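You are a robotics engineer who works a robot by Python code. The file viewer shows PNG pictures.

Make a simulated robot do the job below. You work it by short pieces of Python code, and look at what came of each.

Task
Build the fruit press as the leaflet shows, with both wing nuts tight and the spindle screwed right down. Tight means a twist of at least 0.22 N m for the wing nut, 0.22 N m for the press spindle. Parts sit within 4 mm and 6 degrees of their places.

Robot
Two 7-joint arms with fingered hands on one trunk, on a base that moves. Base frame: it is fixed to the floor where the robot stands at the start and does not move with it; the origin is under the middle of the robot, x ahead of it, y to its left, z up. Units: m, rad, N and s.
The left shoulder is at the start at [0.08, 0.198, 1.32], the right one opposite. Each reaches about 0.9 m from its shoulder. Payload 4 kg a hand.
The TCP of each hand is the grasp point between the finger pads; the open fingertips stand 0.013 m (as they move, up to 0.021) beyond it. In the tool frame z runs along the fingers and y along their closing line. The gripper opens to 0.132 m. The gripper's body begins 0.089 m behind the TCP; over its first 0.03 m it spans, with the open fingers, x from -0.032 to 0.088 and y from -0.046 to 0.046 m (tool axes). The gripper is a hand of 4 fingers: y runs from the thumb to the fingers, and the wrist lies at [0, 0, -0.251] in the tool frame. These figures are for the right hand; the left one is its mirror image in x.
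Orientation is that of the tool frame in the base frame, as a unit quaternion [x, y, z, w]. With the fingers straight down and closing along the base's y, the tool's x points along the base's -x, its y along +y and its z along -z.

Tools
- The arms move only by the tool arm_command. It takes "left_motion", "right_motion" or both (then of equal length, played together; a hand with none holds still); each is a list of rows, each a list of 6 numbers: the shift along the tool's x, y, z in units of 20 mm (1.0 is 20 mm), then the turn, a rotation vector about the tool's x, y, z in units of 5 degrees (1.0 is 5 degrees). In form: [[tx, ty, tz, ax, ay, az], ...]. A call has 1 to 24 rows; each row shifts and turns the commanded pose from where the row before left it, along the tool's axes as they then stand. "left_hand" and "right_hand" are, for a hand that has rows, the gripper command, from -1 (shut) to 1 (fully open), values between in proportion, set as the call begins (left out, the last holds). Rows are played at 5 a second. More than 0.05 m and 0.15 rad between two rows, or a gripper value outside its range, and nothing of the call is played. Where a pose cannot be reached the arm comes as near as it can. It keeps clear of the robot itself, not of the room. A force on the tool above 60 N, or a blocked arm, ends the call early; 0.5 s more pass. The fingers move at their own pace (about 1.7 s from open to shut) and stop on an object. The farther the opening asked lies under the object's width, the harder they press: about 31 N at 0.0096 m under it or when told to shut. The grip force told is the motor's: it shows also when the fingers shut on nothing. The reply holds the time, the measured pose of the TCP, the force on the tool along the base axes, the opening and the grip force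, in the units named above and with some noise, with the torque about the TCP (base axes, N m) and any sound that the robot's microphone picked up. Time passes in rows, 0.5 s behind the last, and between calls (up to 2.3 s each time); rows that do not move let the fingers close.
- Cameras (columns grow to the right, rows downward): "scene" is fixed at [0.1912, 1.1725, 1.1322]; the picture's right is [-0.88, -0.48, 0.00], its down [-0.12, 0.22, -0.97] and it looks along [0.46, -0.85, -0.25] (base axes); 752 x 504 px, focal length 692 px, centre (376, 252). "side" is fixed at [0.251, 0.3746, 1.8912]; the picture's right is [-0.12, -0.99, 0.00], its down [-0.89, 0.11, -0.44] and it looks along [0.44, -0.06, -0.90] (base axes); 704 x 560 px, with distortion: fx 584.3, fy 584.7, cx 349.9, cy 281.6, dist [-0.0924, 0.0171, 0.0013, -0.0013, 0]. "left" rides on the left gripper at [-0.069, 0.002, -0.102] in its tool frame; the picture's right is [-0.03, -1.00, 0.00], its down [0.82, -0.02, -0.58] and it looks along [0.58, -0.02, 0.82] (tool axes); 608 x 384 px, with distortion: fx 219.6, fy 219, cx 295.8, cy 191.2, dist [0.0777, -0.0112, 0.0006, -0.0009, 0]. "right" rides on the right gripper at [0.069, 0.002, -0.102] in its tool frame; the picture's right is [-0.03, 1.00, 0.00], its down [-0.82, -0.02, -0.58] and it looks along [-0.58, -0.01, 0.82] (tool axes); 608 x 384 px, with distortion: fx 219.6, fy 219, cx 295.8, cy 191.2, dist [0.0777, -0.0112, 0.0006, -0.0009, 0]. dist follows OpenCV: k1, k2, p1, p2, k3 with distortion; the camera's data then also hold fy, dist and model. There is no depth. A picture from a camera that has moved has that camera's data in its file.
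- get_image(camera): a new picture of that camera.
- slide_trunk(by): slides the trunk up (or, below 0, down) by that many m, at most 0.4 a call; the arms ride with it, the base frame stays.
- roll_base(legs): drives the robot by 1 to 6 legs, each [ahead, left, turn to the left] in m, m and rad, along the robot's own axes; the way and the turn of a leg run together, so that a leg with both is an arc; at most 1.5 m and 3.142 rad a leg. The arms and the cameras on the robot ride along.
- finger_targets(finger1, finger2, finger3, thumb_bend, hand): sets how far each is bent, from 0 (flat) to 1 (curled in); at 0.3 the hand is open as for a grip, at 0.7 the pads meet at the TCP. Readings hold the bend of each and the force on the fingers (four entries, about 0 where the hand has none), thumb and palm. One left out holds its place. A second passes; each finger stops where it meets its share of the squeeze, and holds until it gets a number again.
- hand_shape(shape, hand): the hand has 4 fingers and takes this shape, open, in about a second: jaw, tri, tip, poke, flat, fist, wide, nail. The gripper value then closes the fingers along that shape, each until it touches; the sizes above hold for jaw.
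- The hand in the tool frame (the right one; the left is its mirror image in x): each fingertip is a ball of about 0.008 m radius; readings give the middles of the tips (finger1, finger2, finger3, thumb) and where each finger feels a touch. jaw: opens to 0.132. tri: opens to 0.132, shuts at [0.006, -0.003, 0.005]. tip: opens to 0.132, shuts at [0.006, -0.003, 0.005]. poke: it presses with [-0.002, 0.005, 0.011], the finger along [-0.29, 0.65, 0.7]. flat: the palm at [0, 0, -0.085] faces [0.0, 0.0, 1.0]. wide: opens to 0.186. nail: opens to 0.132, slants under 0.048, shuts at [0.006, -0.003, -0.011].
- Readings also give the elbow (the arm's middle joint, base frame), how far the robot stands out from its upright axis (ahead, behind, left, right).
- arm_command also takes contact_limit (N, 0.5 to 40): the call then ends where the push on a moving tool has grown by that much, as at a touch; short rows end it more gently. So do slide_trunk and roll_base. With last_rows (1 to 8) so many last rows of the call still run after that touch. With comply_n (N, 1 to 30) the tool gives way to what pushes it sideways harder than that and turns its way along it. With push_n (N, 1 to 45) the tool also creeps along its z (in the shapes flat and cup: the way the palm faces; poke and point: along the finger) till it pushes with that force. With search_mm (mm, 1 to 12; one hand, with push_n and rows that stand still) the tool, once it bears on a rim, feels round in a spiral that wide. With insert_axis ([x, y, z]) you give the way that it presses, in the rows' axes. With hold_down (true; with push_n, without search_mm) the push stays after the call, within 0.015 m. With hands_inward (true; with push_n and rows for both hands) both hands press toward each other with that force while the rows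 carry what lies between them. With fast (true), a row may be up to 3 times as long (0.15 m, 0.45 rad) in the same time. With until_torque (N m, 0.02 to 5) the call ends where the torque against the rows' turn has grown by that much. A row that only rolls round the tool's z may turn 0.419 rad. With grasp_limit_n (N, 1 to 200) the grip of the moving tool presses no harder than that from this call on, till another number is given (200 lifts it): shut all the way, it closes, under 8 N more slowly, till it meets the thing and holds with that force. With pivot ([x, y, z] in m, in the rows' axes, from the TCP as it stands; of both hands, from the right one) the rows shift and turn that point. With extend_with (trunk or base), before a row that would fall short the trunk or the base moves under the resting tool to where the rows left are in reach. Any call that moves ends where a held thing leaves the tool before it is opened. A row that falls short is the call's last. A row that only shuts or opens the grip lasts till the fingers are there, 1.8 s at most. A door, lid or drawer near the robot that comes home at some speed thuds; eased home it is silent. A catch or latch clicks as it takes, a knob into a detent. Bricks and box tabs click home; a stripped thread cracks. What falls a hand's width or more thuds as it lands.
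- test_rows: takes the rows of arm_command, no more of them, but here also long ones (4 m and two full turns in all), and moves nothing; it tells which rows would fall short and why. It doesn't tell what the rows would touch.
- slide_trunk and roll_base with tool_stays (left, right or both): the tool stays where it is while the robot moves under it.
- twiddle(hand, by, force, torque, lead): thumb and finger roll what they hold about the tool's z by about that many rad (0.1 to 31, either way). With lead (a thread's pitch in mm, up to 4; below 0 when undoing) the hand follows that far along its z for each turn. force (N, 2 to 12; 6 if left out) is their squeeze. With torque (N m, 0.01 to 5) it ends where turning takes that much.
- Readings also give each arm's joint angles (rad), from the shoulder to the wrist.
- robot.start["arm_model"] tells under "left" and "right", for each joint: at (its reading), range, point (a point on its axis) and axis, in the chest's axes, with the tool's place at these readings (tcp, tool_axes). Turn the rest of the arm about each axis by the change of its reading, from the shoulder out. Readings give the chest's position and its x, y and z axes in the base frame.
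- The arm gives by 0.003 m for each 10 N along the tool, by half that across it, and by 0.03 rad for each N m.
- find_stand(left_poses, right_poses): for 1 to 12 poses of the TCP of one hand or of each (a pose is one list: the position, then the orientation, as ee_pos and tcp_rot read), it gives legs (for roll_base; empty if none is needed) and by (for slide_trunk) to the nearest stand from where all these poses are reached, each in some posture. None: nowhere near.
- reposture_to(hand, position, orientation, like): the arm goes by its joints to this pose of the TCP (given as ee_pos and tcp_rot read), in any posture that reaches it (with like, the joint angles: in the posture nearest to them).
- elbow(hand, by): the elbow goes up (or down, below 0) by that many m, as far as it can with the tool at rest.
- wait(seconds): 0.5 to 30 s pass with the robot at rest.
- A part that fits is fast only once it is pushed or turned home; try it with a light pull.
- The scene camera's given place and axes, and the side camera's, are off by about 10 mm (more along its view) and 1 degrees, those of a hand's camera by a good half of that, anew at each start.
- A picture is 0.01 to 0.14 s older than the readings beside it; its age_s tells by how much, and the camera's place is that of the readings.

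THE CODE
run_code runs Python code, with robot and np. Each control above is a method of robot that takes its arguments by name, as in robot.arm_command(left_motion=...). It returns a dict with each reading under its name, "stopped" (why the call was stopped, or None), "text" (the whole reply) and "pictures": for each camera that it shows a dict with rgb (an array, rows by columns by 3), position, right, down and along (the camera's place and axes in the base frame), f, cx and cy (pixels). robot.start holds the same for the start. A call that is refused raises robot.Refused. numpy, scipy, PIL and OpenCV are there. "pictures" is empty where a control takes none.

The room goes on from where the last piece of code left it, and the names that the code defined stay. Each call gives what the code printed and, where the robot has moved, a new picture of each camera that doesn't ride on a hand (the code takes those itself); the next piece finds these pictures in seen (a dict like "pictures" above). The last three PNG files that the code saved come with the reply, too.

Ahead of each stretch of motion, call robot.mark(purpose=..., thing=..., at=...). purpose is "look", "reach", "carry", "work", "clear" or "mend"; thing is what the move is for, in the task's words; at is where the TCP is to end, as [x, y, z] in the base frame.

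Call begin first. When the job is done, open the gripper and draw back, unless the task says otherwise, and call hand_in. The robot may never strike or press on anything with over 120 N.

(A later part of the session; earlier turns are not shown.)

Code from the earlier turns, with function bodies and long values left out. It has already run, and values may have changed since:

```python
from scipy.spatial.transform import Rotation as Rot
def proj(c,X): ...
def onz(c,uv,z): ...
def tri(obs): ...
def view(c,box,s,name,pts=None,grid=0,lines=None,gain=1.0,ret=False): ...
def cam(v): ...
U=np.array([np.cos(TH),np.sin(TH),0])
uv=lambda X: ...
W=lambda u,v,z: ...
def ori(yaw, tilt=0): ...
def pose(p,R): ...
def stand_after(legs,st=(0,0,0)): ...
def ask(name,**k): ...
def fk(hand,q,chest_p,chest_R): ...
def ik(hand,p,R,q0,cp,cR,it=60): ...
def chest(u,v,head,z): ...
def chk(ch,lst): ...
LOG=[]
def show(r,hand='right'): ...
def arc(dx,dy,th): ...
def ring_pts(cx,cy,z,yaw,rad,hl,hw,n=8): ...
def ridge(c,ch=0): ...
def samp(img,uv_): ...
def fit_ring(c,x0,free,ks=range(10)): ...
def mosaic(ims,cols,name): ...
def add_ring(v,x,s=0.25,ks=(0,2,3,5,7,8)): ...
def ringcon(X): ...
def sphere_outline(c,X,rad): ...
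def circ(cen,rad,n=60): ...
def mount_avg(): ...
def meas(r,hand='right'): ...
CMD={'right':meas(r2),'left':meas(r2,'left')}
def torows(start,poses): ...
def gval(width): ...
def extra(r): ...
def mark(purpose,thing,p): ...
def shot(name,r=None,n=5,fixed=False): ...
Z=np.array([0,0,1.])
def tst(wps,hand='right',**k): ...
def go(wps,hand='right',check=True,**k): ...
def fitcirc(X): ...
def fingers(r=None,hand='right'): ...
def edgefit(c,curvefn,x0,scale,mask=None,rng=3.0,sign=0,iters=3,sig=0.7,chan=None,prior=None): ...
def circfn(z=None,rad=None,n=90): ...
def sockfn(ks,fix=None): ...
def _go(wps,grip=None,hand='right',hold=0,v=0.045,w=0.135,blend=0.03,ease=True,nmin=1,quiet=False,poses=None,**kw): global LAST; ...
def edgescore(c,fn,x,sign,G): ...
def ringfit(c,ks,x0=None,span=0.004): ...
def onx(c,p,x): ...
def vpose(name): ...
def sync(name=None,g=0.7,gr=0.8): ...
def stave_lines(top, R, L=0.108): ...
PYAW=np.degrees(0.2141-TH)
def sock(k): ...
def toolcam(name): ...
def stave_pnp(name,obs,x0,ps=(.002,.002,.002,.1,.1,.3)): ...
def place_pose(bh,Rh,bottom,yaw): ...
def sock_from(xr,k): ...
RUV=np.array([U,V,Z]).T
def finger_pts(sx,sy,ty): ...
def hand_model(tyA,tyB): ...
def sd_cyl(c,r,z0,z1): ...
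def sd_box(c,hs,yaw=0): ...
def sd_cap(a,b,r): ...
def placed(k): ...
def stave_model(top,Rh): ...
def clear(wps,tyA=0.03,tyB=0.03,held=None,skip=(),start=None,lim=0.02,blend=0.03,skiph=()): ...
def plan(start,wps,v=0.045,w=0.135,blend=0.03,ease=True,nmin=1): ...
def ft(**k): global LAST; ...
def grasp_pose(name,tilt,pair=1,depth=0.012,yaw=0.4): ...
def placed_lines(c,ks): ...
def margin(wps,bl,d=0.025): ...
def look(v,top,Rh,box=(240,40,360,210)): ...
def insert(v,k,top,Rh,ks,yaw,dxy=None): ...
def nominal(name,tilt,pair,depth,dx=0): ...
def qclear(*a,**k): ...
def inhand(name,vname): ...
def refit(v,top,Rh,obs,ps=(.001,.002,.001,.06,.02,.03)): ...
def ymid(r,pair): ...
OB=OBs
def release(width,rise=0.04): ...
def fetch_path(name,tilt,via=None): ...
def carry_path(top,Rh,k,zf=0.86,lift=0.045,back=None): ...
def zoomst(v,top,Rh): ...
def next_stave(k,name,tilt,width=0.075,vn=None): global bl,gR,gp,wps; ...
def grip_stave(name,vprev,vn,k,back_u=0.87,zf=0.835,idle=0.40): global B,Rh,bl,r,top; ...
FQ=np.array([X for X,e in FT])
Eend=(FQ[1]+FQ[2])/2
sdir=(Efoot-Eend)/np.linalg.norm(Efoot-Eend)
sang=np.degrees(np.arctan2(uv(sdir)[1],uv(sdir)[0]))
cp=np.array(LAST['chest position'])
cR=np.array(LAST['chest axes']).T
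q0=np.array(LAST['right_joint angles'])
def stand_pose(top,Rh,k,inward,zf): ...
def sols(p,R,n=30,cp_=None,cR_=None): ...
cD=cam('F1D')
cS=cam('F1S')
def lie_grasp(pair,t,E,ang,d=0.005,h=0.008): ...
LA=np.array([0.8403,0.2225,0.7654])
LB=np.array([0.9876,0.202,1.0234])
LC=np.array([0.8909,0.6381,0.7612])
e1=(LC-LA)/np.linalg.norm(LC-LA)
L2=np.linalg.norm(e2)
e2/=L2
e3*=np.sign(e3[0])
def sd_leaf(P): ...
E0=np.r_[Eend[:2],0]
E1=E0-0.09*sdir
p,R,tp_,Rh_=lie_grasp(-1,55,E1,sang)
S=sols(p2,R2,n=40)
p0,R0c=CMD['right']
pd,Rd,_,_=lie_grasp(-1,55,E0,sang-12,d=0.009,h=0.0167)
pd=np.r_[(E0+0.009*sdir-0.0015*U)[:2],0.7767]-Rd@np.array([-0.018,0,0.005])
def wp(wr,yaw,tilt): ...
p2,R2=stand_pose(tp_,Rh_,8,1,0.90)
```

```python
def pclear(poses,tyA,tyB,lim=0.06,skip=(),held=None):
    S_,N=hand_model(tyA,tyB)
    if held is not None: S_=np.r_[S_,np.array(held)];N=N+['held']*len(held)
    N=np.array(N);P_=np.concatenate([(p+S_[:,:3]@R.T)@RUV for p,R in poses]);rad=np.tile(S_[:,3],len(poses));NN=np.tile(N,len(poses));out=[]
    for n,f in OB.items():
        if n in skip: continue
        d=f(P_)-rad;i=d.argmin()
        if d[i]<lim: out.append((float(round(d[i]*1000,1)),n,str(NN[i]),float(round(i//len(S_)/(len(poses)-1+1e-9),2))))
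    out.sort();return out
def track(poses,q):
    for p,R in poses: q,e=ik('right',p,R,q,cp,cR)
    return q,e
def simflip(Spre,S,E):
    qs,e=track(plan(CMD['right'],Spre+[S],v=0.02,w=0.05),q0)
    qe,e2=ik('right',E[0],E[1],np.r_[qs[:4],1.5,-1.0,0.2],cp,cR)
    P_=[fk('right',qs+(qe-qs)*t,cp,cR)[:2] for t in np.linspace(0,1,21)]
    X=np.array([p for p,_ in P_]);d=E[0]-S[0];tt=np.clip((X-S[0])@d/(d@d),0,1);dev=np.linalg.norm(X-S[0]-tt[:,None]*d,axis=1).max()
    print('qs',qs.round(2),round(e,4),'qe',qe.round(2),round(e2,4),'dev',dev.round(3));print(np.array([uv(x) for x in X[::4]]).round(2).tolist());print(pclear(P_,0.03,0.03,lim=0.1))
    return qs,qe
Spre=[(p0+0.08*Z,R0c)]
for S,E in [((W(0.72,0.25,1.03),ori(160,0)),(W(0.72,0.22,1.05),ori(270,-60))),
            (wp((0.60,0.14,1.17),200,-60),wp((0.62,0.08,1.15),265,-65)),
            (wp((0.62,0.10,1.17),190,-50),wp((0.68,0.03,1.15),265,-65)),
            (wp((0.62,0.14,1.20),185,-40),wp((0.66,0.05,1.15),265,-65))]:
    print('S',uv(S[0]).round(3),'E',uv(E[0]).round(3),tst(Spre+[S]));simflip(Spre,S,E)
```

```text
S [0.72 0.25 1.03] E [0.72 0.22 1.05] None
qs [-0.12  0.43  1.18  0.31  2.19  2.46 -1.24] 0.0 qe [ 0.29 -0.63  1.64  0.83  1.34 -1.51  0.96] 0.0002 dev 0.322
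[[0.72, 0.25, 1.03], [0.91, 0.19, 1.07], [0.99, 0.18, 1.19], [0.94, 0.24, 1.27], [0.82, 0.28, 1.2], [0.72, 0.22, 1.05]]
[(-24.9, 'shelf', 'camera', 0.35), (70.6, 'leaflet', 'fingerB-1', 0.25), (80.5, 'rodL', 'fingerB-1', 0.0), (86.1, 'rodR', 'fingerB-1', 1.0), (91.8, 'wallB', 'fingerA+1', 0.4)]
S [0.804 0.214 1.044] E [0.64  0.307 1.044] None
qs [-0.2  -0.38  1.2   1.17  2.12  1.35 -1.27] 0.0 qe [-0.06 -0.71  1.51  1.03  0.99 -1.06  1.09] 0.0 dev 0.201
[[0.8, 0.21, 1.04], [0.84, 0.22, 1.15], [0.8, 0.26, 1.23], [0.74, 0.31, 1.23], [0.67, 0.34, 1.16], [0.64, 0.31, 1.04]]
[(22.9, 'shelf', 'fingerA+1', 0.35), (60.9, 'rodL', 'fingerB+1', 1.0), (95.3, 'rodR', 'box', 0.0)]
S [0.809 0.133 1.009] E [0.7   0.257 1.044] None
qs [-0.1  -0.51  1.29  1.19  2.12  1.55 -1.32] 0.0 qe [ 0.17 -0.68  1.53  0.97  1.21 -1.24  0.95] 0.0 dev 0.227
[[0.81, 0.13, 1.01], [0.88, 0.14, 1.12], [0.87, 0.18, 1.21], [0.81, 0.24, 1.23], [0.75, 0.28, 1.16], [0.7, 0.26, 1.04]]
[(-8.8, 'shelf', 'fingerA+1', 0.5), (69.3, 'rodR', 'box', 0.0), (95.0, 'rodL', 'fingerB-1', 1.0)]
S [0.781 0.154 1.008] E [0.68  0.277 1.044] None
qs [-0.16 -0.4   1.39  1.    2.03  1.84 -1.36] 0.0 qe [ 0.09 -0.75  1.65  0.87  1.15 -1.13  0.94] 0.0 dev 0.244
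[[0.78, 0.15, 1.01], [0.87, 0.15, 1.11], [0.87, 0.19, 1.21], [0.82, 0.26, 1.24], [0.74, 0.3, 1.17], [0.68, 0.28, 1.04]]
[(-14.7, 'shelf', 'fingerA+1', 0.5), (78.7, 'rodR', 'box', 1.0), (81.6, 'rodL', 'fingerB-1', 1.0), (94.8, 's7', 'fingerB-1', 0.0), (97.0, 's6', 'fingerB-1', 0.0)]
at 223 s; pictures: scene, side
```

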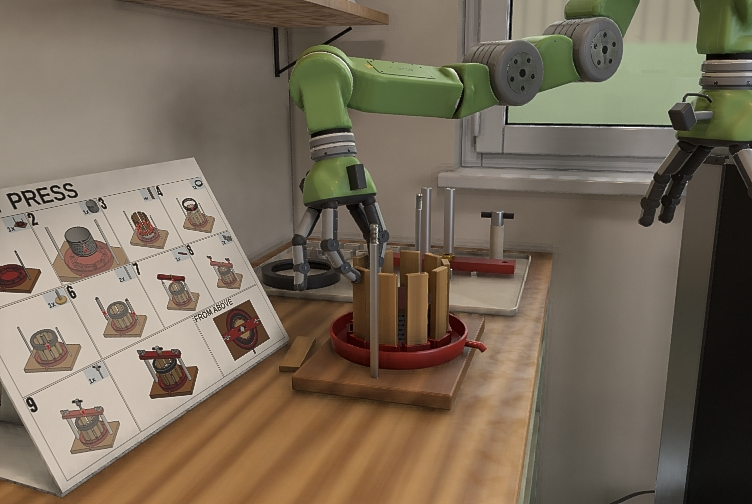

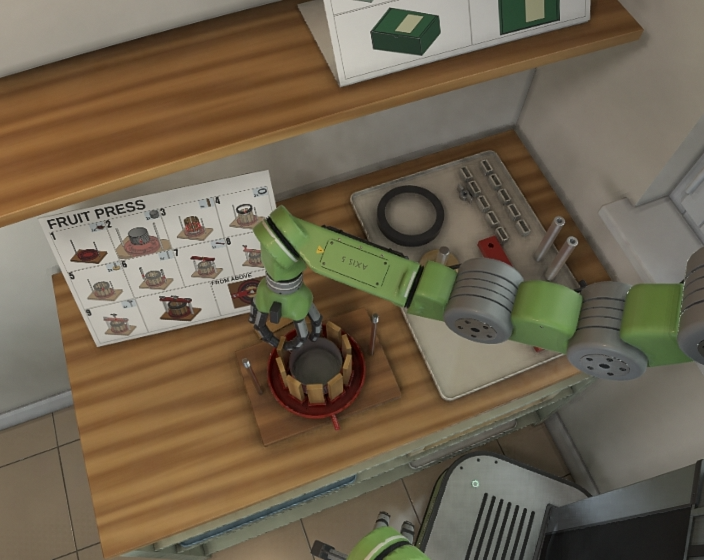

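```python
S=wp((0.60,0.15,1.13),200,-82);E=wp((0.64,0.08,1.11),268,-80)
Spre=[(p0+0.075*Z,R0c),(W(0.77,0.25,1.03),ori(170,-30))]
print('S',uv(S[0]).round(3),'E',uv(E[0]).round(3),tst(Spre+[S]));qs,qe=simflip(Spre,S,E)
print(pclear(plan(CMD['right'],Spre+[S],v=0.01,w=0.03),0.064,0.064,lim=0.05,skip=('s9',)))
ang_d=sang-7
Rd=ori(ang_d+180,-55);pd=np.r_[(E0+0.008*sdir-0.001*U)[:2],0.7767]-Rd@np.array([-0.018,0,0.005])
D=[(W(0.80,0.20,0.98),ori(272,-62)),(pd+0.05*Z-0.02*sdir,Rd),(pd+0.012*Z,Rd)]
print(pclear(plan(E,D+[(pd,Rd)],v=0.005,w=0.03),0.008,0.008,lim=0.05))
print(track(plan(E,D+[(pd,Rd)],v=0.02,w=0.05),qe))
```

```text
S [0.834 0.235 1.095] E [0.649 0.327 1.066] None
qs [-0.22 -0.35  1.12  1.11  1.84  0.95 -0.84] 0.0001 qe [-0.02 -0.57  1.29  1.07  1.33 -0.92  0.74] 0.0 dev 0.108
[[0.83, 0.24, 1.1], [0.83, 0.26, 1.15], [0.79, 0.29, 1.18], [0.74, 0.32, 1.18], [0.69, 0.34, 1.13], [0.65, 0.33, 1.07]]
[(56.6, 'shelf', 'fingerA+1', 0.35), (69.7, 'rodL', 'fingerB+1', 1.0), (93.2, 'rodR', 'wrist', 1.0)]
[(11.3, 's6', 'fingerA+1', 0.0), (11.7, 's7', 'fingerA+1', 0.0), (27.7, 'basket', 'fingerA+1', 0.0), (29.5, 's5', 'fingerA+1', 0.0), (40.8, 'shelf', 'wrist', 0.11), (47.9, 's4', 'fingerB+1', 0.0), (48.0, 's3', 'fingerB+1', 0.0), (48.8, 's2', 'fingerB+1', 0.0), (49.9, 's1', 'fingerB+1', 0.0)]
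[(5.3, 'board', 'fingerB-1', 1.0), (5.6, 'leaflet', 'fingerB+1', 1.0), (8.7, 'table', 'fingerB+1', 1.0), (11.7, 'pan', 'fingerB-1', 0.99), (29.1, 's7', 'fingerA-1', 0.96), (41.4, 's6', 'fingerA-1', 0.94), (45.4, 'basket', 'fingerA-1', 0.96)]
(array([ 0.3727,  0.2727,  0.5553,  0.399 ,  1.3935, -1.2361,  0.2656]), np.float64(9.288834033675866e-05))
at 223 s; pictures: scene, side
```

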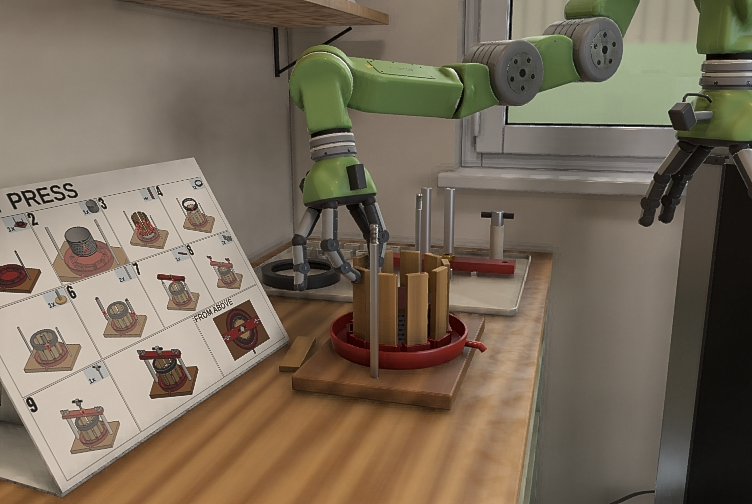

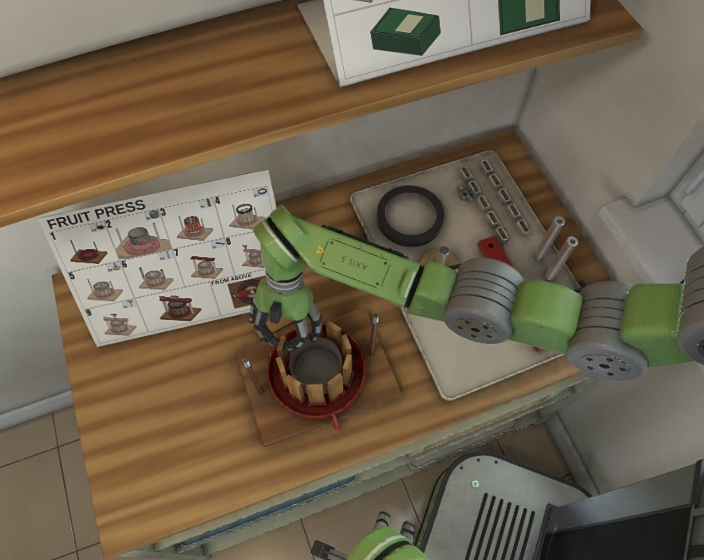

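```python
sync(None,.6,.7);p0,R0c=CMD['right']
print(pclear([(p0,R0c),(p0+0.03*Z,R0c)],0.064,0.064,lim=0.02,skip=('s9',)),pclear([(p0,R0c)],0.064,0.03,lim=0.02,skip=('s9',)))
mark('clear','stave',p0+0.05*Z)
r=go([],hold=2,grip=gval(0.112)); fingers()
```

```text
[(9.0, 's6', 'fingerA+1', 0.0), (9.4, 's7', 'fingerA+1', 0.0)] [(9.0, 's6', 'fingerA+1', 0.0), (9.4, 's7', 'fingerA+1', 0.0)]
t 226.3 stop None uvz [0.7247 0.2719 0.8899] F [0.1, 0.6, -0.5] T [0.03, -0.01, 0.0] w 0.1129 g 0.1 q [-0.016, 0.518, 0.634, 0.508, 2.709, 2.059, -0.763]
  err mm [-0.1 -0.8  1. ] deg [-0.03 -0.05 -0.01] {'right_mean force': [0.08, 0.03, -0.1], "right joints allow a turn about the tool's z of": [3.84, -2.269]}
  bend [0.36, 0.36, 0.36, 0.36] forces [0.0, 0.0, 0.0, 0.0, 0.0, 0.0] tips [[0.0182, 0.0637, 0.006], [-0.0185, 0.064, 0.0051], [-0.0172, -0.0637, 0.0042], [0.0178, -0.0642, 0.0051]] touch None
at 226 s; pictures: scene, side
```

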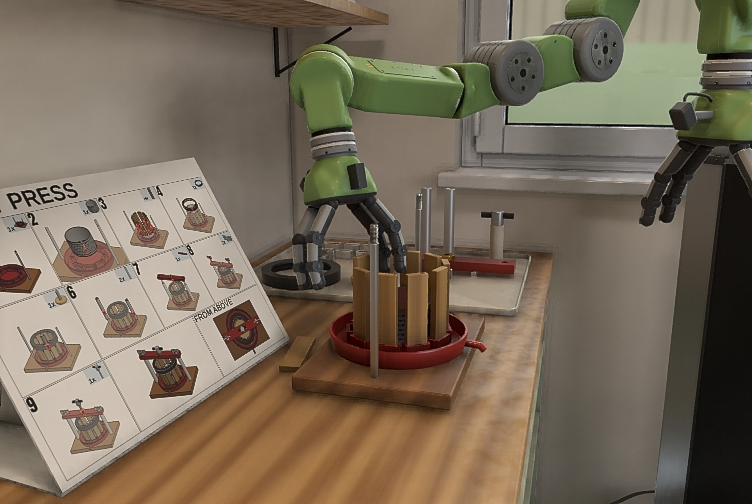

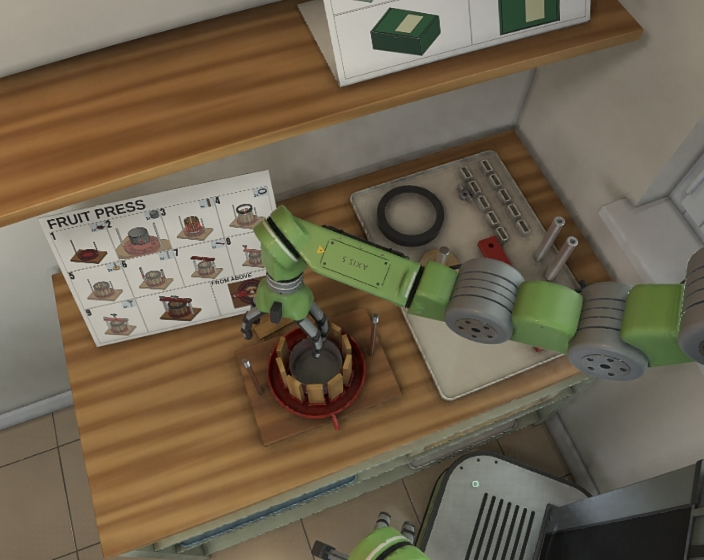

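```python
p0,R0c=CMD['right']
r=go([(p0+0.06*Z,R0c)],v=0.03,quiet=True)
mark('mend','stave',pd)
r=go([(W(0.77,0.25,1.03),ori(170,-30)),S],blend=0.05,grip=gval(0.004)); fingers()
cp=np.array(r['chest position']);cR=np.array(r['chest axes']).T;q0=np.array(r['right_joint angles'])
qe,e2=ik('right',E[0],E[1],np.r_[q0[:4],1.4,-0.9,0.7],cp,cR)
P_=[fk('right',q0+(qe-q0)*t,cp,cR)[:2] for t in np.linspace(0,1,21)]
print(qe.round(2),e2,np.array([uv(x) for x,_ in P_[::4]]).round(2).tolist());print(pclear(P_,0.01,0.01,lim=0.1))
```

```text
t 231.7 stop None uvz [0.8348 0.2345 1.0953] F [0.5, 0.0, 0.1] T [0.0, 0.02, -0.03] w 0.0074 g 7.0 q [-0.211, -0.33, 1.089, 1.136, 1.854, 0.96, -0.86]
  err mm [ 1.2 -0.5  0.2] deg [-0.07 -0.05  0.1 ] {"right joints allow a turn about the tool's z of": [4.014, -2.443]}
  bend [0.67, 0.68, 0.69, 0.67] forces [0.1, 0.0, 0.0, 0.0, 0.0, 0.1] tips [[0.0184, 0.0126, 0.0061], [-0.0178, 0.0112, 0.0042], [-0.0186, -0.0103, 0.005], [0.0185, -0.0127, 0.0052]] touch None
[-0.02 -0.49  1.15  1.18  1.3  -0.95  0.81] 1.52714847381411e-06 [[0.84, 0.23, 1.1], [0.83, 0.26, 1.16], [0.79, 0.29, 1.19], [0.74, 0.32, 1.18], [0.69, 0.34, 1.14], [0.65, 0.33, 1.07]]
Traceback (most recent call last):
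  File "code114", line 8, in <module>
    print(qe.round(2),e2,np.array([uv(x) for x,_ in P_[::4]]).round(2).tolist());print(pclear(P_,0.01,0.01,lim=0.1))
                                                                                       ~~~~~~^^^^^^^^^^^^^^^^^^^^^^
  File "code111", line 7, in pclear
    d=f(P_)-rad;i=d.argmin()
      ~^^^^
  File "code109", line 5, in sd_leaf
    Q=P-LA;a=np.c_[Q@e1-0.21,Q@e2-(L2-0.006)/2,Q@e3-0.03];d=np.abs(a)-[0.21,(L2+0.006)/2,0.03]
                             ~^~~
ValueError: matmul: Input operand 1 does not have enough dimensions (has 0, gufunc core with signature (n?,k),(k,m?)->(n?,m?) requires 1)
at 232 s; pictures: scene, side
```

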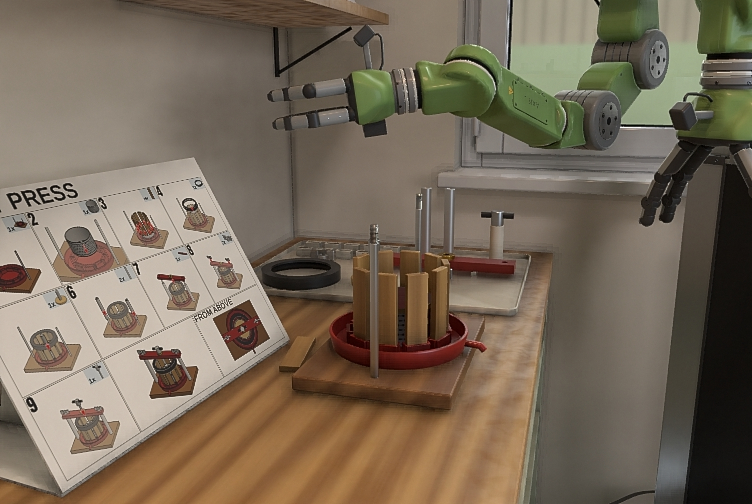

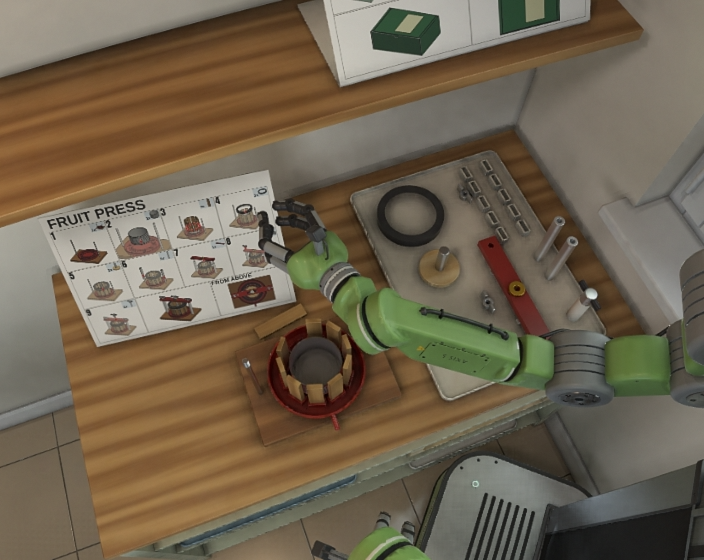

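```python
def mk_leaf():
    a1=(LC-LA)/np.linalg.norm(LC-LA);a2=LB-LA;a2=a2-a1*(a2@a1);l2=np.linalg.norm(a2);a2=a2/l2;a3=np.cross(a1,a2);a3*=np.sign(a3[0]);o=LA.copy()
    def f(P):
        Q=P-o;a=np.c_[Q@a1-0.21,Q@a2-(l2-0.006)/2,Q@a3-0.03];d=np.abs(a)-[0.21,(l2+0.006)/2,0.03]
        return np.linalg.norm(np.maximum(d,0),axis=1)+np.minimum(d.max(1),0)
    return f
OB['leaflet']=mk_leaf()
cl=pclear(P_,0.012,0.012,lim=0.1);print(cl);assert cl[0][0]>40
r=robot.reposture_to(hand='right',position=[float(x) for x in E[0]],orientation=[float(x) for x in Rot.from_matrix(E[1]).as_quat()],like=[float(x) for x in qe])
LOG.append(r);LAST=r;show(r);CMD['right']=E;print(uv(meas(r)[0]-E[0])*1000, np.degrees(Rot.from_matrix(meas(r)[1]@E[1].T).as_rotvec()));print(r['text'][-400:])
shot('R57',fixed=True)
view(cam('R57'),(0,0,608,384),2,'c.png',lines=[proj(cam('R57'),np.r_[FQ,FQ[:1]])])
```

```text
[(56.8, 'shelf', 'fingerA+1', 0.3), (70.3, 'rodL', 'fingerB+1', 1.0), (93.2, 'rodR', 'wrist', 1.0)]
t 234.4 stop None uvz [0.6491 0.327  1.0666] F [0.5, -0.5, -0.2] T [0.01, 0.0, 0.01] w 0.0047 g 0.0 q [-0.016, -0.487, 1.136, 1.189, 1.293, -0.956, 0.817]
[ 0.4452 -0.0638  0.1857] [-0.2538 -0.1033  0.0077]
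[0.0176, -0.0103, 0.0046]]
right_joint angles: [-0.016, -0.487, 1.136, 1.189, 1.293, -0.956, 0.817]
right_elbow: [0.4585, -0.0461, 1.065]
trunk travel left (down, up): [-0.734, 0.106]
robot x, y, heading: [0.2229, -0.0629, 1.053]
stands out: [0.65, 0.275, 0.275, 0.275]
chest position: [0.2227, -0.0619, 1.3273]
chest axes: [[0.4965, 0.868, -0.0012], [-0.868, 0.4965, -0.0001], [0.0005, 0.0011, 1.0]]
at 234 s; pictures: scene, side, c.png
```

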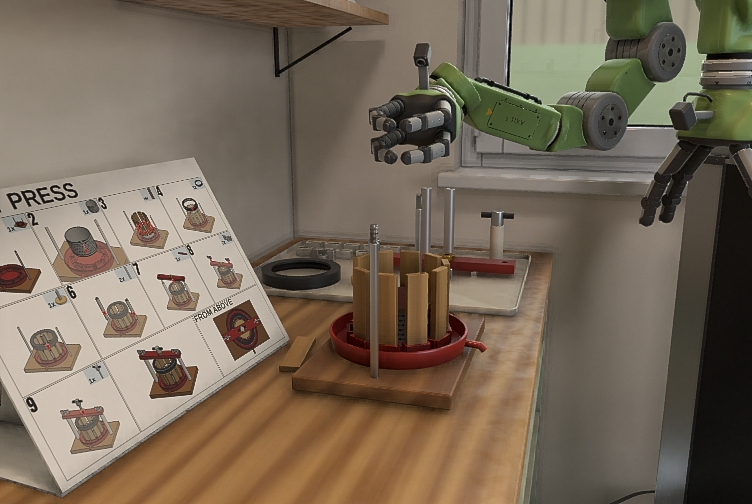

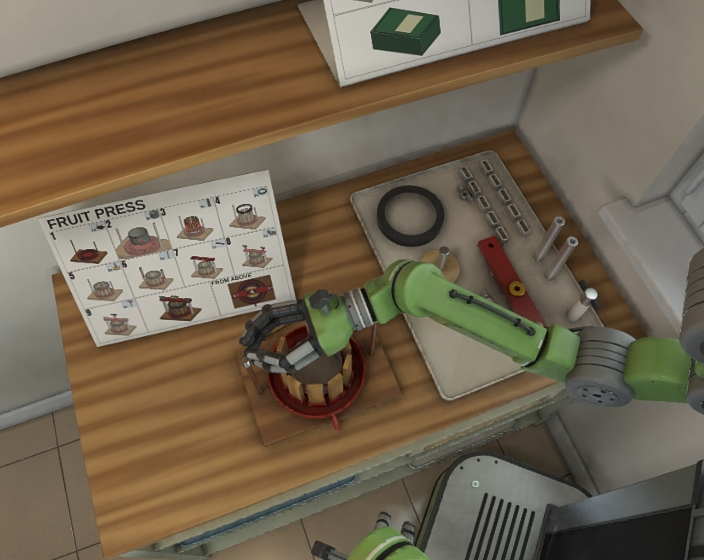

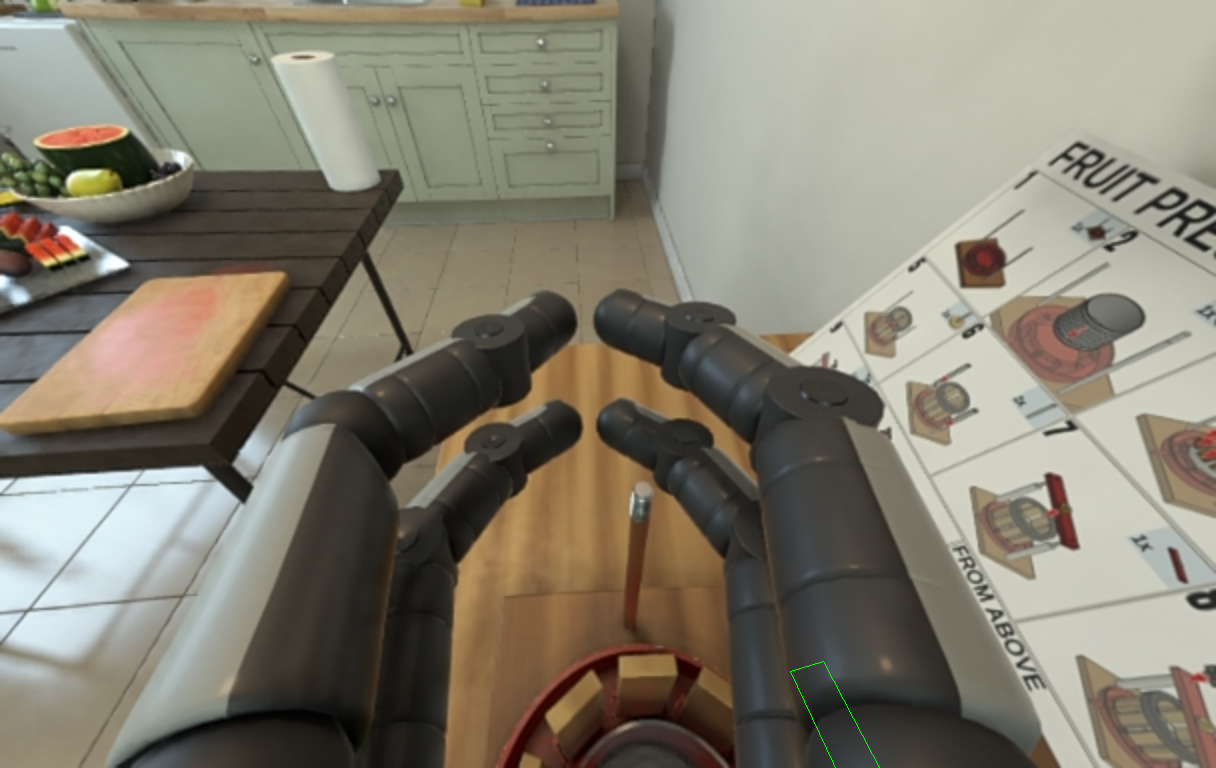

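```python
cl=pclear(plan(CMD['right'],D,v=0.005,w=0.03,blend=[0.06,0.02]),0.0105,0.0105,lim=0.05);print(cl);assert cl[0][0]>5
r=go(D,blend=[0.06,0.02]); fingers()
shot('R58',fixed=True);c=cam('R58')
view(c,(170,60,430,300),4,'c.png',lines=[proj(c,np.r_[FQ,FQ[:1]]),proj(c,np.array([W(*LB),W(*LA),W(*LC)]))],grid=10,gain=1.2)
```

```text
[(8.2, 'leaflet', 'fingerB+1', 1.0), (12.3, 'pan', 'fingerB-1', 1.0), (12.7, 'board', 'fingerB-1', 1.0), (20.7, 'table', 'fingerB+1', 1.0), (28.3, 's7', 'fingerA-1', 1.0), (40.4, 's6', 'fingerA-1', 0.96), (44.6, 'basket', 'fingerA-1', 1.0)]
t 237.2 stop None uvz [0.8152 0.2265 0.8056] F [0.4, 0.6, 0.1] T [0.01, 0.05, -0.04] w 0.0047 g 0.0 q [0.372, 0.241, 0.538, 0.532, 1.374, -1.288, 0.367]
  err mm [ 0.1 -0.1 -0.7] deg [ 0.01  0.14 -0.05] {"right joints allow a turn about the tool's z of": [2.793, -3.491]}
  bend [0.69, 0.69, 0.69, 0.69] forces [0.1, 0.1, 0.0, 0.0, 0.1, 0.1] tips [[0.0182, 0.0098, 0.0054], [-0.0183, 0.0102, 0.0051], [-0.0186, -0.0103, 0.005], [0.0176, -0.0103, 0.0046]] touch None
at 237 s; pictures: scene, side, c.png
```

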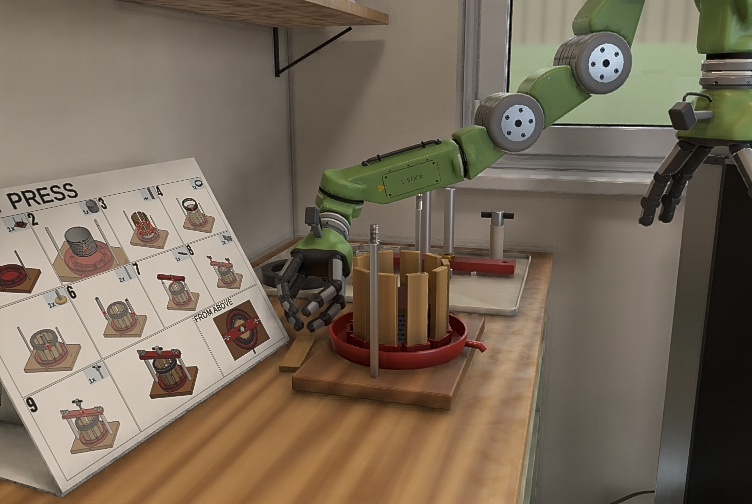

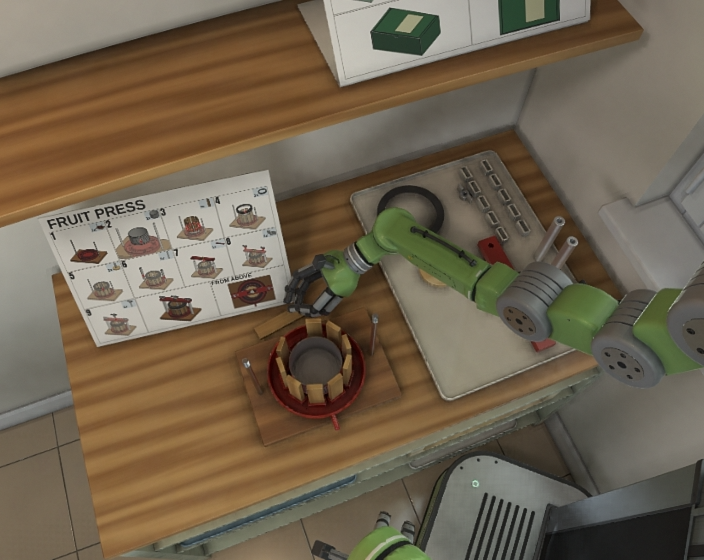

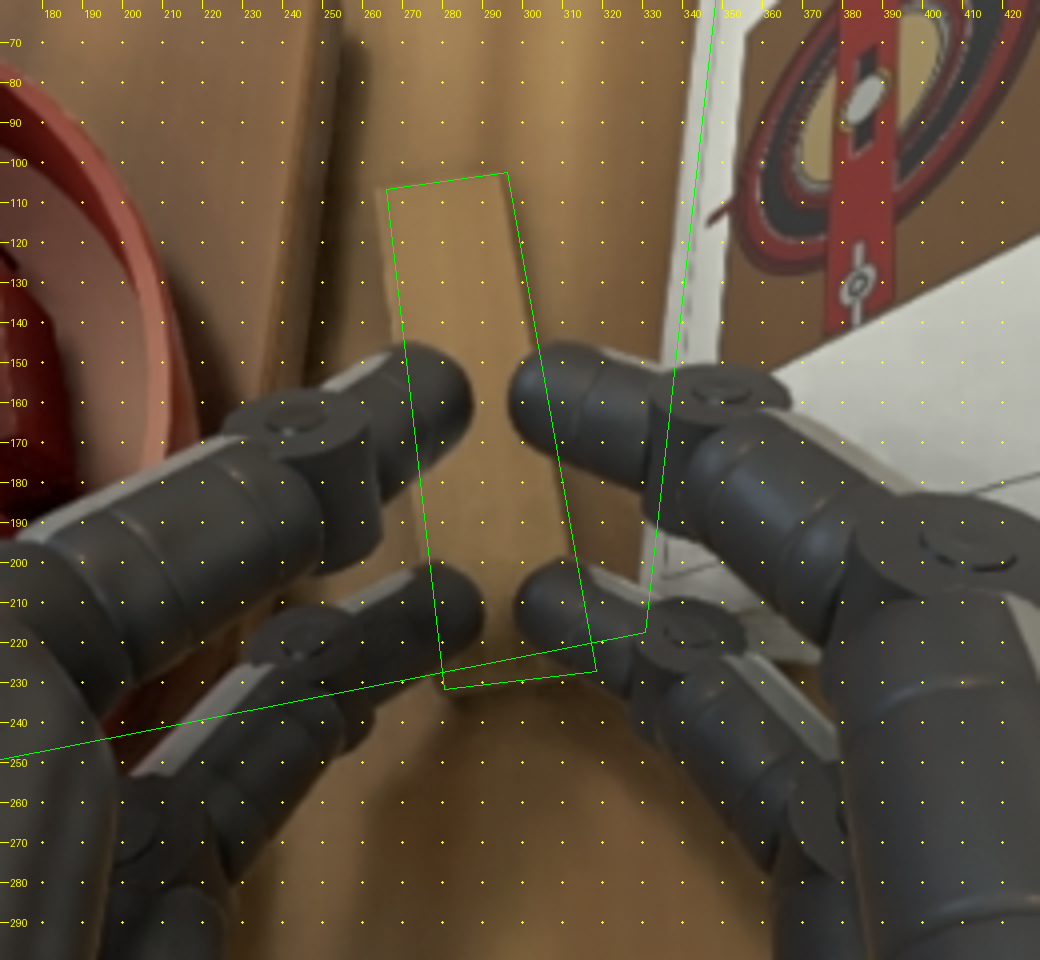

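```python
p0,R0c=CMD['right']
r=go([(p0-0.017*Z,R0c)],v=0.003,ease=False,contact_limit=2);fingers()
p0,R0c=CMD['right'];print('ball z',(meas(r)[0]+meas(r)[1]@np.array([-0.018,0,0.005]))[2])
assert r['stopped']
ax=[float(x) for x in R0c.T@-Z]
r=go([(p0-0.09*sdir,R0c)],v=0.011,push_n=3,insert_axis=ax);fingers()
shot('R59',fixed=True);c=cam('R59')
FQ2=FQ-0.09*sdir
view(c,(170,60,430,300),4,'c.png',lines=[proj(c,np.r_[FQ2,FQ2[:1]])],grid=10,gain=1.2)
```

```text
t 238.9 stop stopped in row 6 (right hand): the force on the tool changed by as much as was asked; the commanded pose now lies on the row's line, as far along as the tool got uvz [0.8153 0.2275 0.7959] F [-1.0, 0.6, 0.4] T [0.01, 0.02, 0.03] w 0.0043 g 0.0 q [0.372, 0.276, 0.49, 0.51, 1.381, -1.264, 0.326]
  err mm [ 0.3  0.9 -0. ] deg [-0.14  0.09 -0.26] {"right joints allow a turn about the tool's z of": [2.793, -3.316]}
  bend [0.69, 0.69, 0.69, 0.69] forces [0.0, 0.5, 0.8, 0.0, 0.1, 0.0] tips [[0.0182, 0.0098, 0.0054], [-0.0183, 0.0102, 0.0051], [-0.0186, -0.0103, 0.005], [0.0176, -0.0103, 0.0046]] touch [None, [-0.0227, 0.0085, 0.0145], [-0.0234, -0.0096, 0.0142], None]
ball z 0.7783023676933213
t 241.6 stop None uvz [0.8315 0.1385 0.7867] F [-1.5, 0.7, 3.2] T [0.05, 0.02, -0.03] w 0.0039 g 0.1 q [0.564, 0.204, 0.527, 0.534, 1.44, -1.452, 0.278]
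  err mm [1.  0.6 0. ] deg [ 0.18  0.02 -0.2 ] {"right joints allow a turn about the tool's z of": [2.793, -3.316]}
  bend [0.69, 0.69, 0.69, 0.69] forces [0.1, 1.2, 3.1, 0.0, 0.0, 0.0] tips [[0.0182, 0.0098, 0.0054], [-0.0183, 0.0102, 0.0051], [-0.0186, -0.0103, 0.005], [0.0176, -0.0103, 0.0046]] touch [None, [-0.0224, 0.0073, 0.0138], [-0.0231, -0.0094, 0.0142], None]
at 242 s; pictures: scene, side, c.png
```

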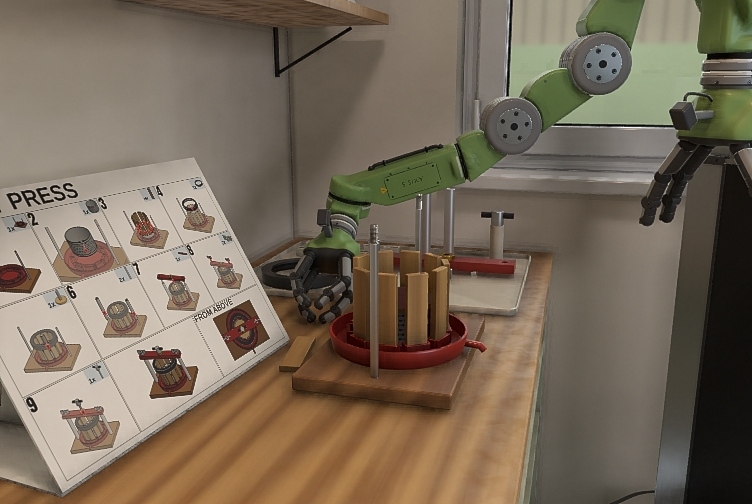

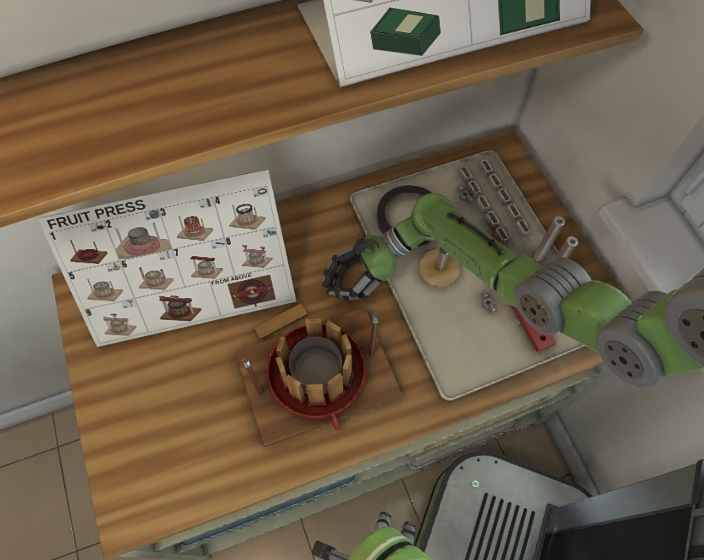

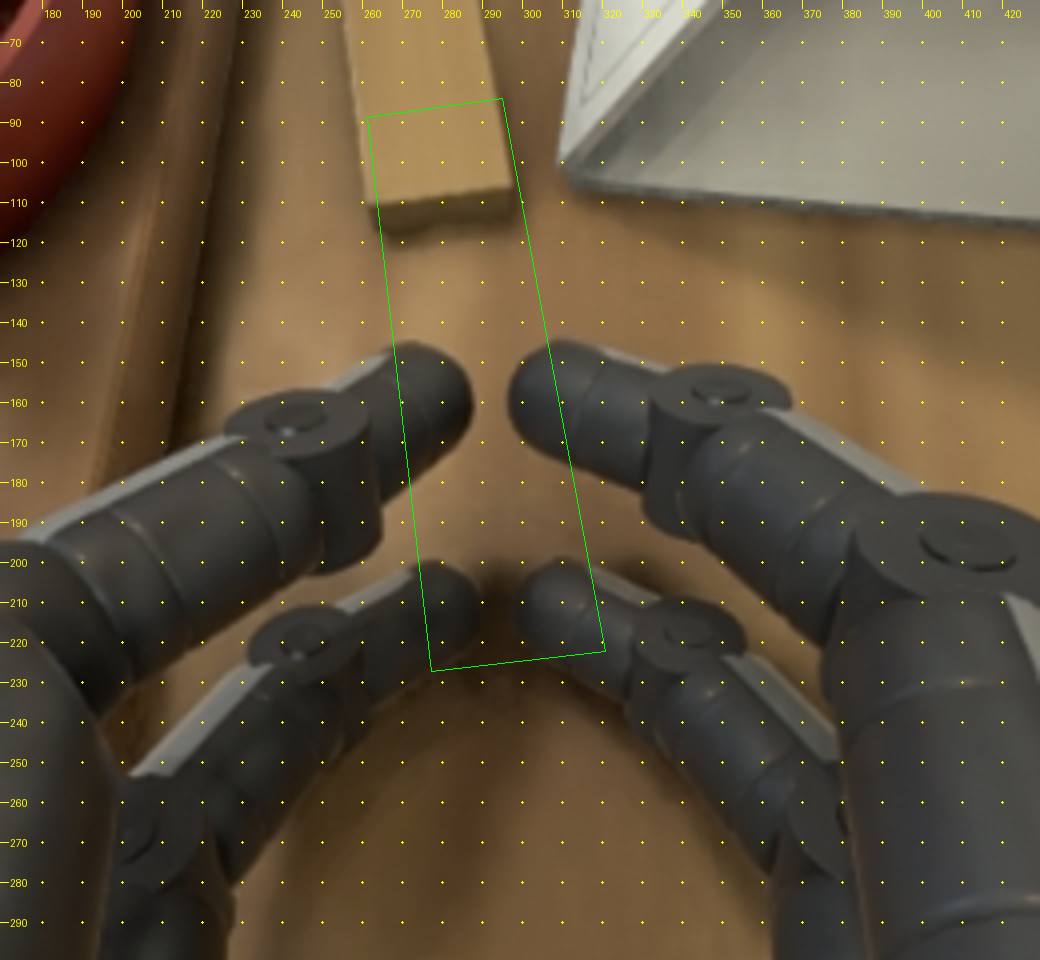

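```python
c=cam('R59')
n1=onz(c,(261.5,110.5),0.7687);n2=onz(c,(297.5,106.0),0.7687);print('end corners',uv(n1).round(4),uv(n2).round(4),'was',uv(FQ[2]).round(4),uv(FQ[1]).round(4))
print('leaflet corner',uv(onz(c,(308.7,100.5),0.7654)).round(4),uv(onz(c,(312.5,105.5),0.760)).round(4),uv(onz(c,(425,115.5),0.760)).round(4))
print('board edge',[uv(onz(c,p_,0.781)).round(4) for p_ in [(217.5,62),(195,170)]])
view(c,(180,20,360,200),6,'c.png',lines=[proj(c,np.r_[FQ,FQ[:1]]),proj(c,np.array([W(0.7732,0.15,0.781),W(0.7732,0.35,0.781)]))],grid=10,gain=1.3)
sync(None,.5,.7);p0,R0c=CMD['right']
for t in (66,70):
  for d,off,dy in ((0.010,-0.002,-7),(0.012,-0.003,-7),(0.012,-0.004,-4)):
    Rd=ori(sang+dy+180,-t);pd=np.r_[(E0+d*sdir+off*U)[:2],0.7767]-Rd@np.array([-0.018,0,0.005])
    print(t,d,off,dy,pclear([(pd,Rd),(pd-0.06*sdir,Rd)],0.0103,0.0103,lim=0.02))
  print(tst([(p0+0.025*Z,R0c),(pd+0.012*Z,Rd),(pd,Rd),(pd-0.06*sdir,Rd),(pd-0.06*sdir-0.01*Z,Rd)]))
```

```text
end corners [0.803  0.2095 0.7687] [0.8297 0.214  0.7687] was [0.8044 0.2105 0.7688] [0.8311 0.2145 0.7688]
leaflet corner [0.8381 0.2222 0.7654] [0.8414 0.2222 0.76  ] [0.9263 0.2124 0.76  ]
board edge [array([0.7707, 0.2408, 0.781 ]), array([0.769 , 0.1539, 0.781 ])]
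66 0.01 -0.002 -7 [(0.2, 'board', 'fingerB-1', 0.0), (4.4, 'leaflet', 'fingerB+1', 0.0), (7.7, 'stem', 'wrist', 1.0), (8.7, 'table', 'fingerB+1', 0.0), (11.4, 'pan', 'fingerB-1', 0.0)]
66 0.012 -0.003 -7 [(-0.5, 'board', 'fingerB-1', 0.0), (3.7, 'leaflet', 'fingerB+1', 0.0), (7.9, 'stem', 'wrist', 1.0), (8.7, 'table', 'fingerB+1', 0.0), (9.2, 'pan', 'fingerB-1', 0.0)]
66 0.012 -0.004 -4 [(-0.1, 'board', 'fingerB-1', 0.0), (2.7, 'leaflet', 'fingerB+1', 0.0), (8.7, 'table', 'fingerB+1', 0.0), (11.1, 'pan', 'fingerB-1', 0.0), (13.5, 'stem', 'wrist', 1.0)]
None
70 0.01 -0.002 -7 [(-7.5, 'stem', 'wrist', 1.0), (-1.4, 'board', 'fingerB-1', 0.0), (4.4, 'leaflet', 'fingerB+1', 0.0), (8.7, 'table', 'fingerB+1', 0.0), (11.9, 'pan', 'fingerB-1', 0.0), (14.0, 'tray', 'box', 1.0)]
70 0.012 -0.003 -7 [(-7.6, 'stem', 'wrist', 1.0), (-2.2, 'board', 'fingerB-1', 0.0), (3.8, 'leaflet', 'fingerB+1', 0.0), (8.7, 'table', 'fingerB+1', 0.0), (9.8, 'pan', 'fingerB-1', 0.0), (14.8, 'tray', 'box', 1.0)]
70 0.012 -0.004 -4 [(-1.8, 'board', 'fingerB-1', 0.0), (-0.2, 'stem', 'wrist', 1.0), (2.7, 'leaflet', 'fingerB+1', 0.0), (8.7, 'table', 'fingerB+1', 0.0), (11.7, 'pan', 'fingerB-1', 0.0), (14.9, 'tray', 'box', 1.0)]
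None
at 242 s; pictures: scene, side, c.png
```

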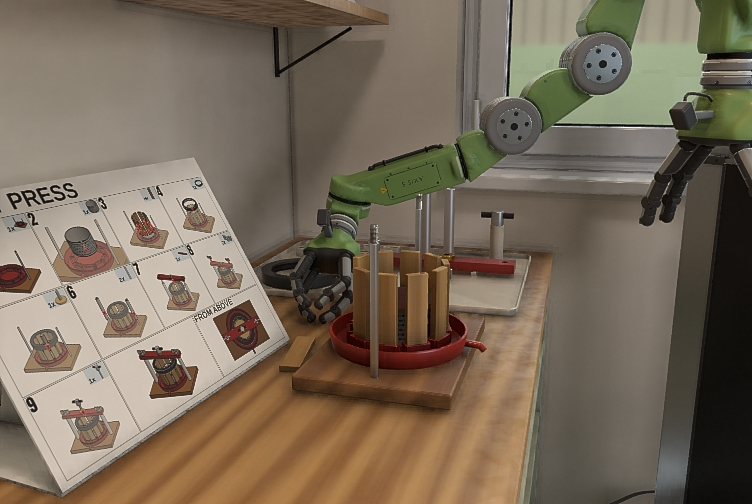

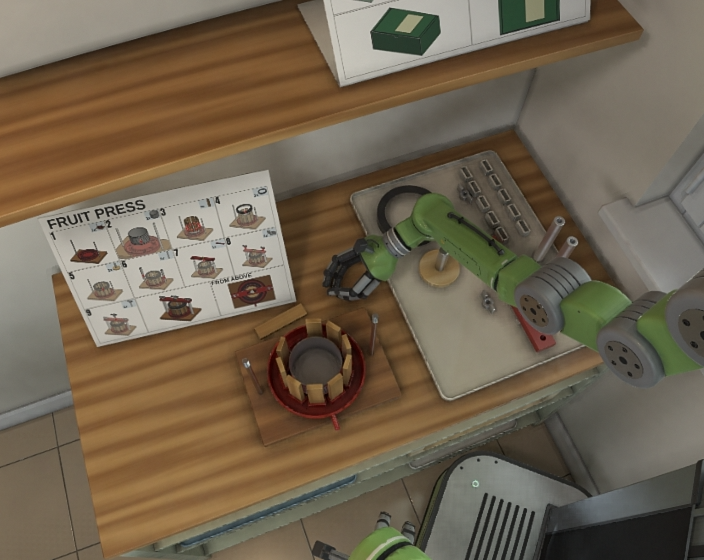

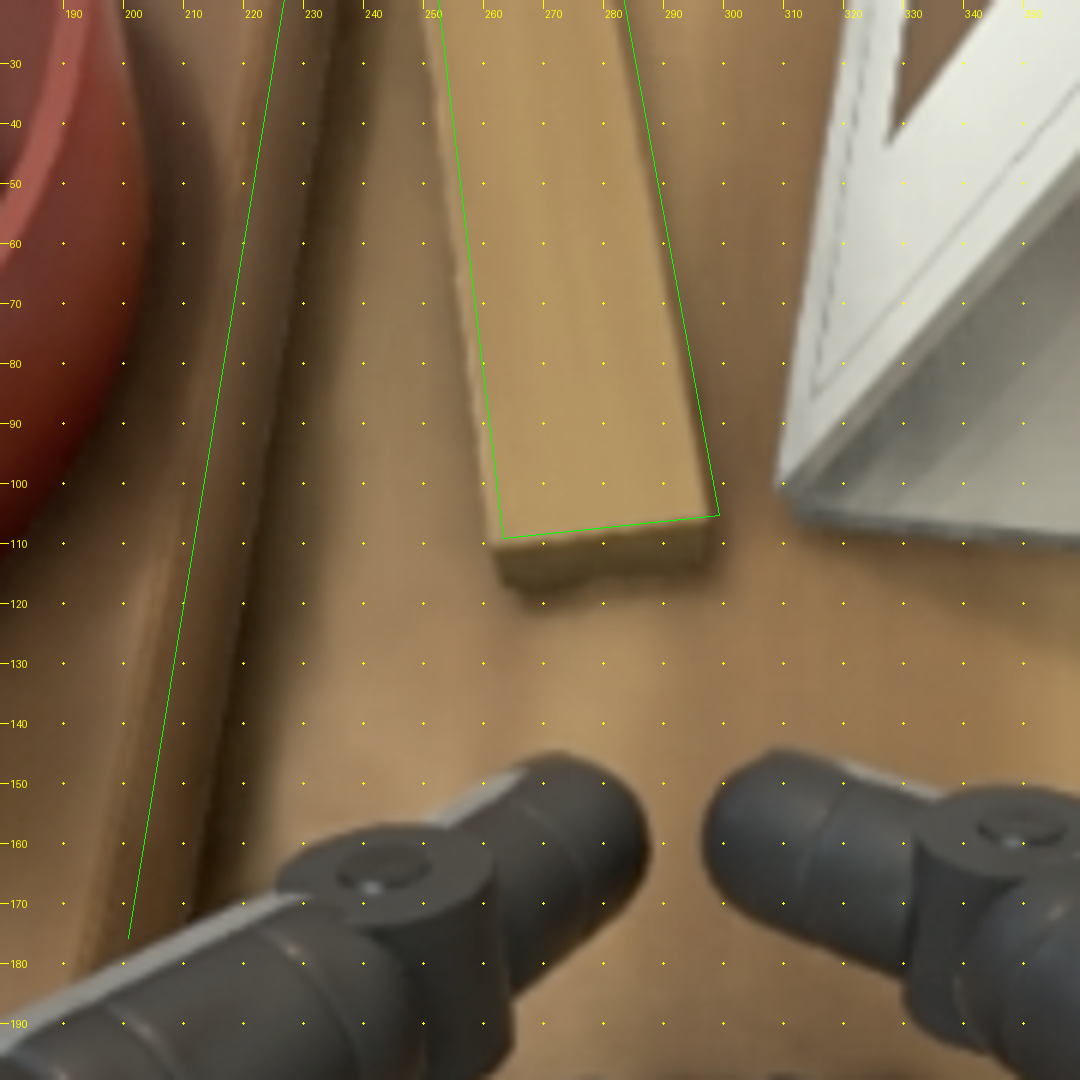

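```python
LA=np.array([0.8381,0.2222,0.7654]);LB=np.array([0.9854,0.2017,1.0234]);LC=np.array([0.8887,0.6378,0.7612]);OB['leaflet']=mk_leaf()
OB['board']=sd_box((0.671,0.2345,0.7705),(0.0997,0.138,0.0105),PYAW)
E0=(n1+n2)/2*[1,1,0];wdir=np.cross(sdir,Z)
for t in (45,50,55):
  for d,off,dy in ((0.005,-0.001,-4),(0.006,-0.001,-7),(0.005,-0.0015,-5),(0.004,-0.001,0)):
    Rd=ori(sang+dy+180,-t);pd=np.r_[(E0+d*sdir+off*wdir)[:2],0.7746]-Rd@np.array([-0.018,0,0.005])
    print(t,d,off,dy,pclear([(pd,Rd),(pd-0.07*sdir,Rd)],0.019,0.019,lim=0.012,skip=('table',)))
```

```text
45 0.005 -0.001 -4 [(0.6, 'leaflet', 'fingerB+1', 0.0), (3.5, 'board', 'fingerB-1', 0.0), (6.2, 'pan', 'fingerA-1', 0.0)]
45 0.006 -0.001 -7 [(0.9, 'leaflet', 'fingerB+1', 0.0), (2.6, 'board', 'fingerB-1', 0.0), (6.3, 'pan', 'fingerA-1', 0.0)]
45 0.005 -0.0015 -5 [(1.2, 'leaflet', 'fingerB+1', 0.0), (2.8, 'board', 'fingerB-1', 0.0), (5.8, 'pan', 'fingerA-1', 0.0)]
45 0.004 -0.001 0 [(-0.0, 'leaflet', 'fingerB+1', 0.0), (4.8, 'board', 'fingerB-1', 0.0), (6.1, 'pan', 'fingerA-1', 0.0)]
50 0.005 -0.001 -4 [(0.6, 'leaflet', 'fingerB+1', 0.0), (3.1, 'board', 'fingerB-1', 0.0), (7.2, 'pan', 'fingerA-1', 0.0)]
50 0.006 -0.001 -7 [(1.0, 'leaflet', 'fingerB+1', 0.0), (2.1, 'board', 'fingerB-1', 0.0), (7.1, 'pan', 'fingerA-1', 0.0)]
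50 0.005 -0.0015 -5 [(1.3, 'leaflet', 'fingerB+1', 0.0), (2.4, 'board', 'fingerB-1', 0.0), (6.8, 'pan', 'fingerA-1', 0.0)]
50 0.004 -0.001 0 [(0.1, 'leaflet', 'fingerB+1', 0.0), (4.5, 'board', 'fingerB-1', 0.0), (7.5, 'pan', 'fingerA-1', 0.0)]
55 0.005 -0.001 -4 [(0.7, 'leaflet', 'fingerB+1', 0.0), (2.4, 'board', 'fingerB-1', 0.0), (8.2, 'pan', 'fingerA-1', 0.0)]
55 0.006 -0.001 -7 [(1.0, 'leaflet', 'fingerB+1', 0.0), (1.4, 'board', 'fingerB-1', 0.0), (7.9, 'pan', 'fingerA-1', 0.0)]
55 0.005 -0.0015 -5 [(1.4, 'leaflet', 'fingerB+1', 0.0), (1.8, 'board', 'fingerB-1', 0.0), (7.8, 'pan', 'fingerA-1', 0.0)]
55 0.004 -0.001 0 [(0.1, 'leaflet', 'fingerB+1', 0.0), (4.0, 'board', 'fingerB-1', 0.0), (8.8, 'pan', 'fingerA-1', 0.0)]
at 242 s; pictures: none, as the robot has not moved
```

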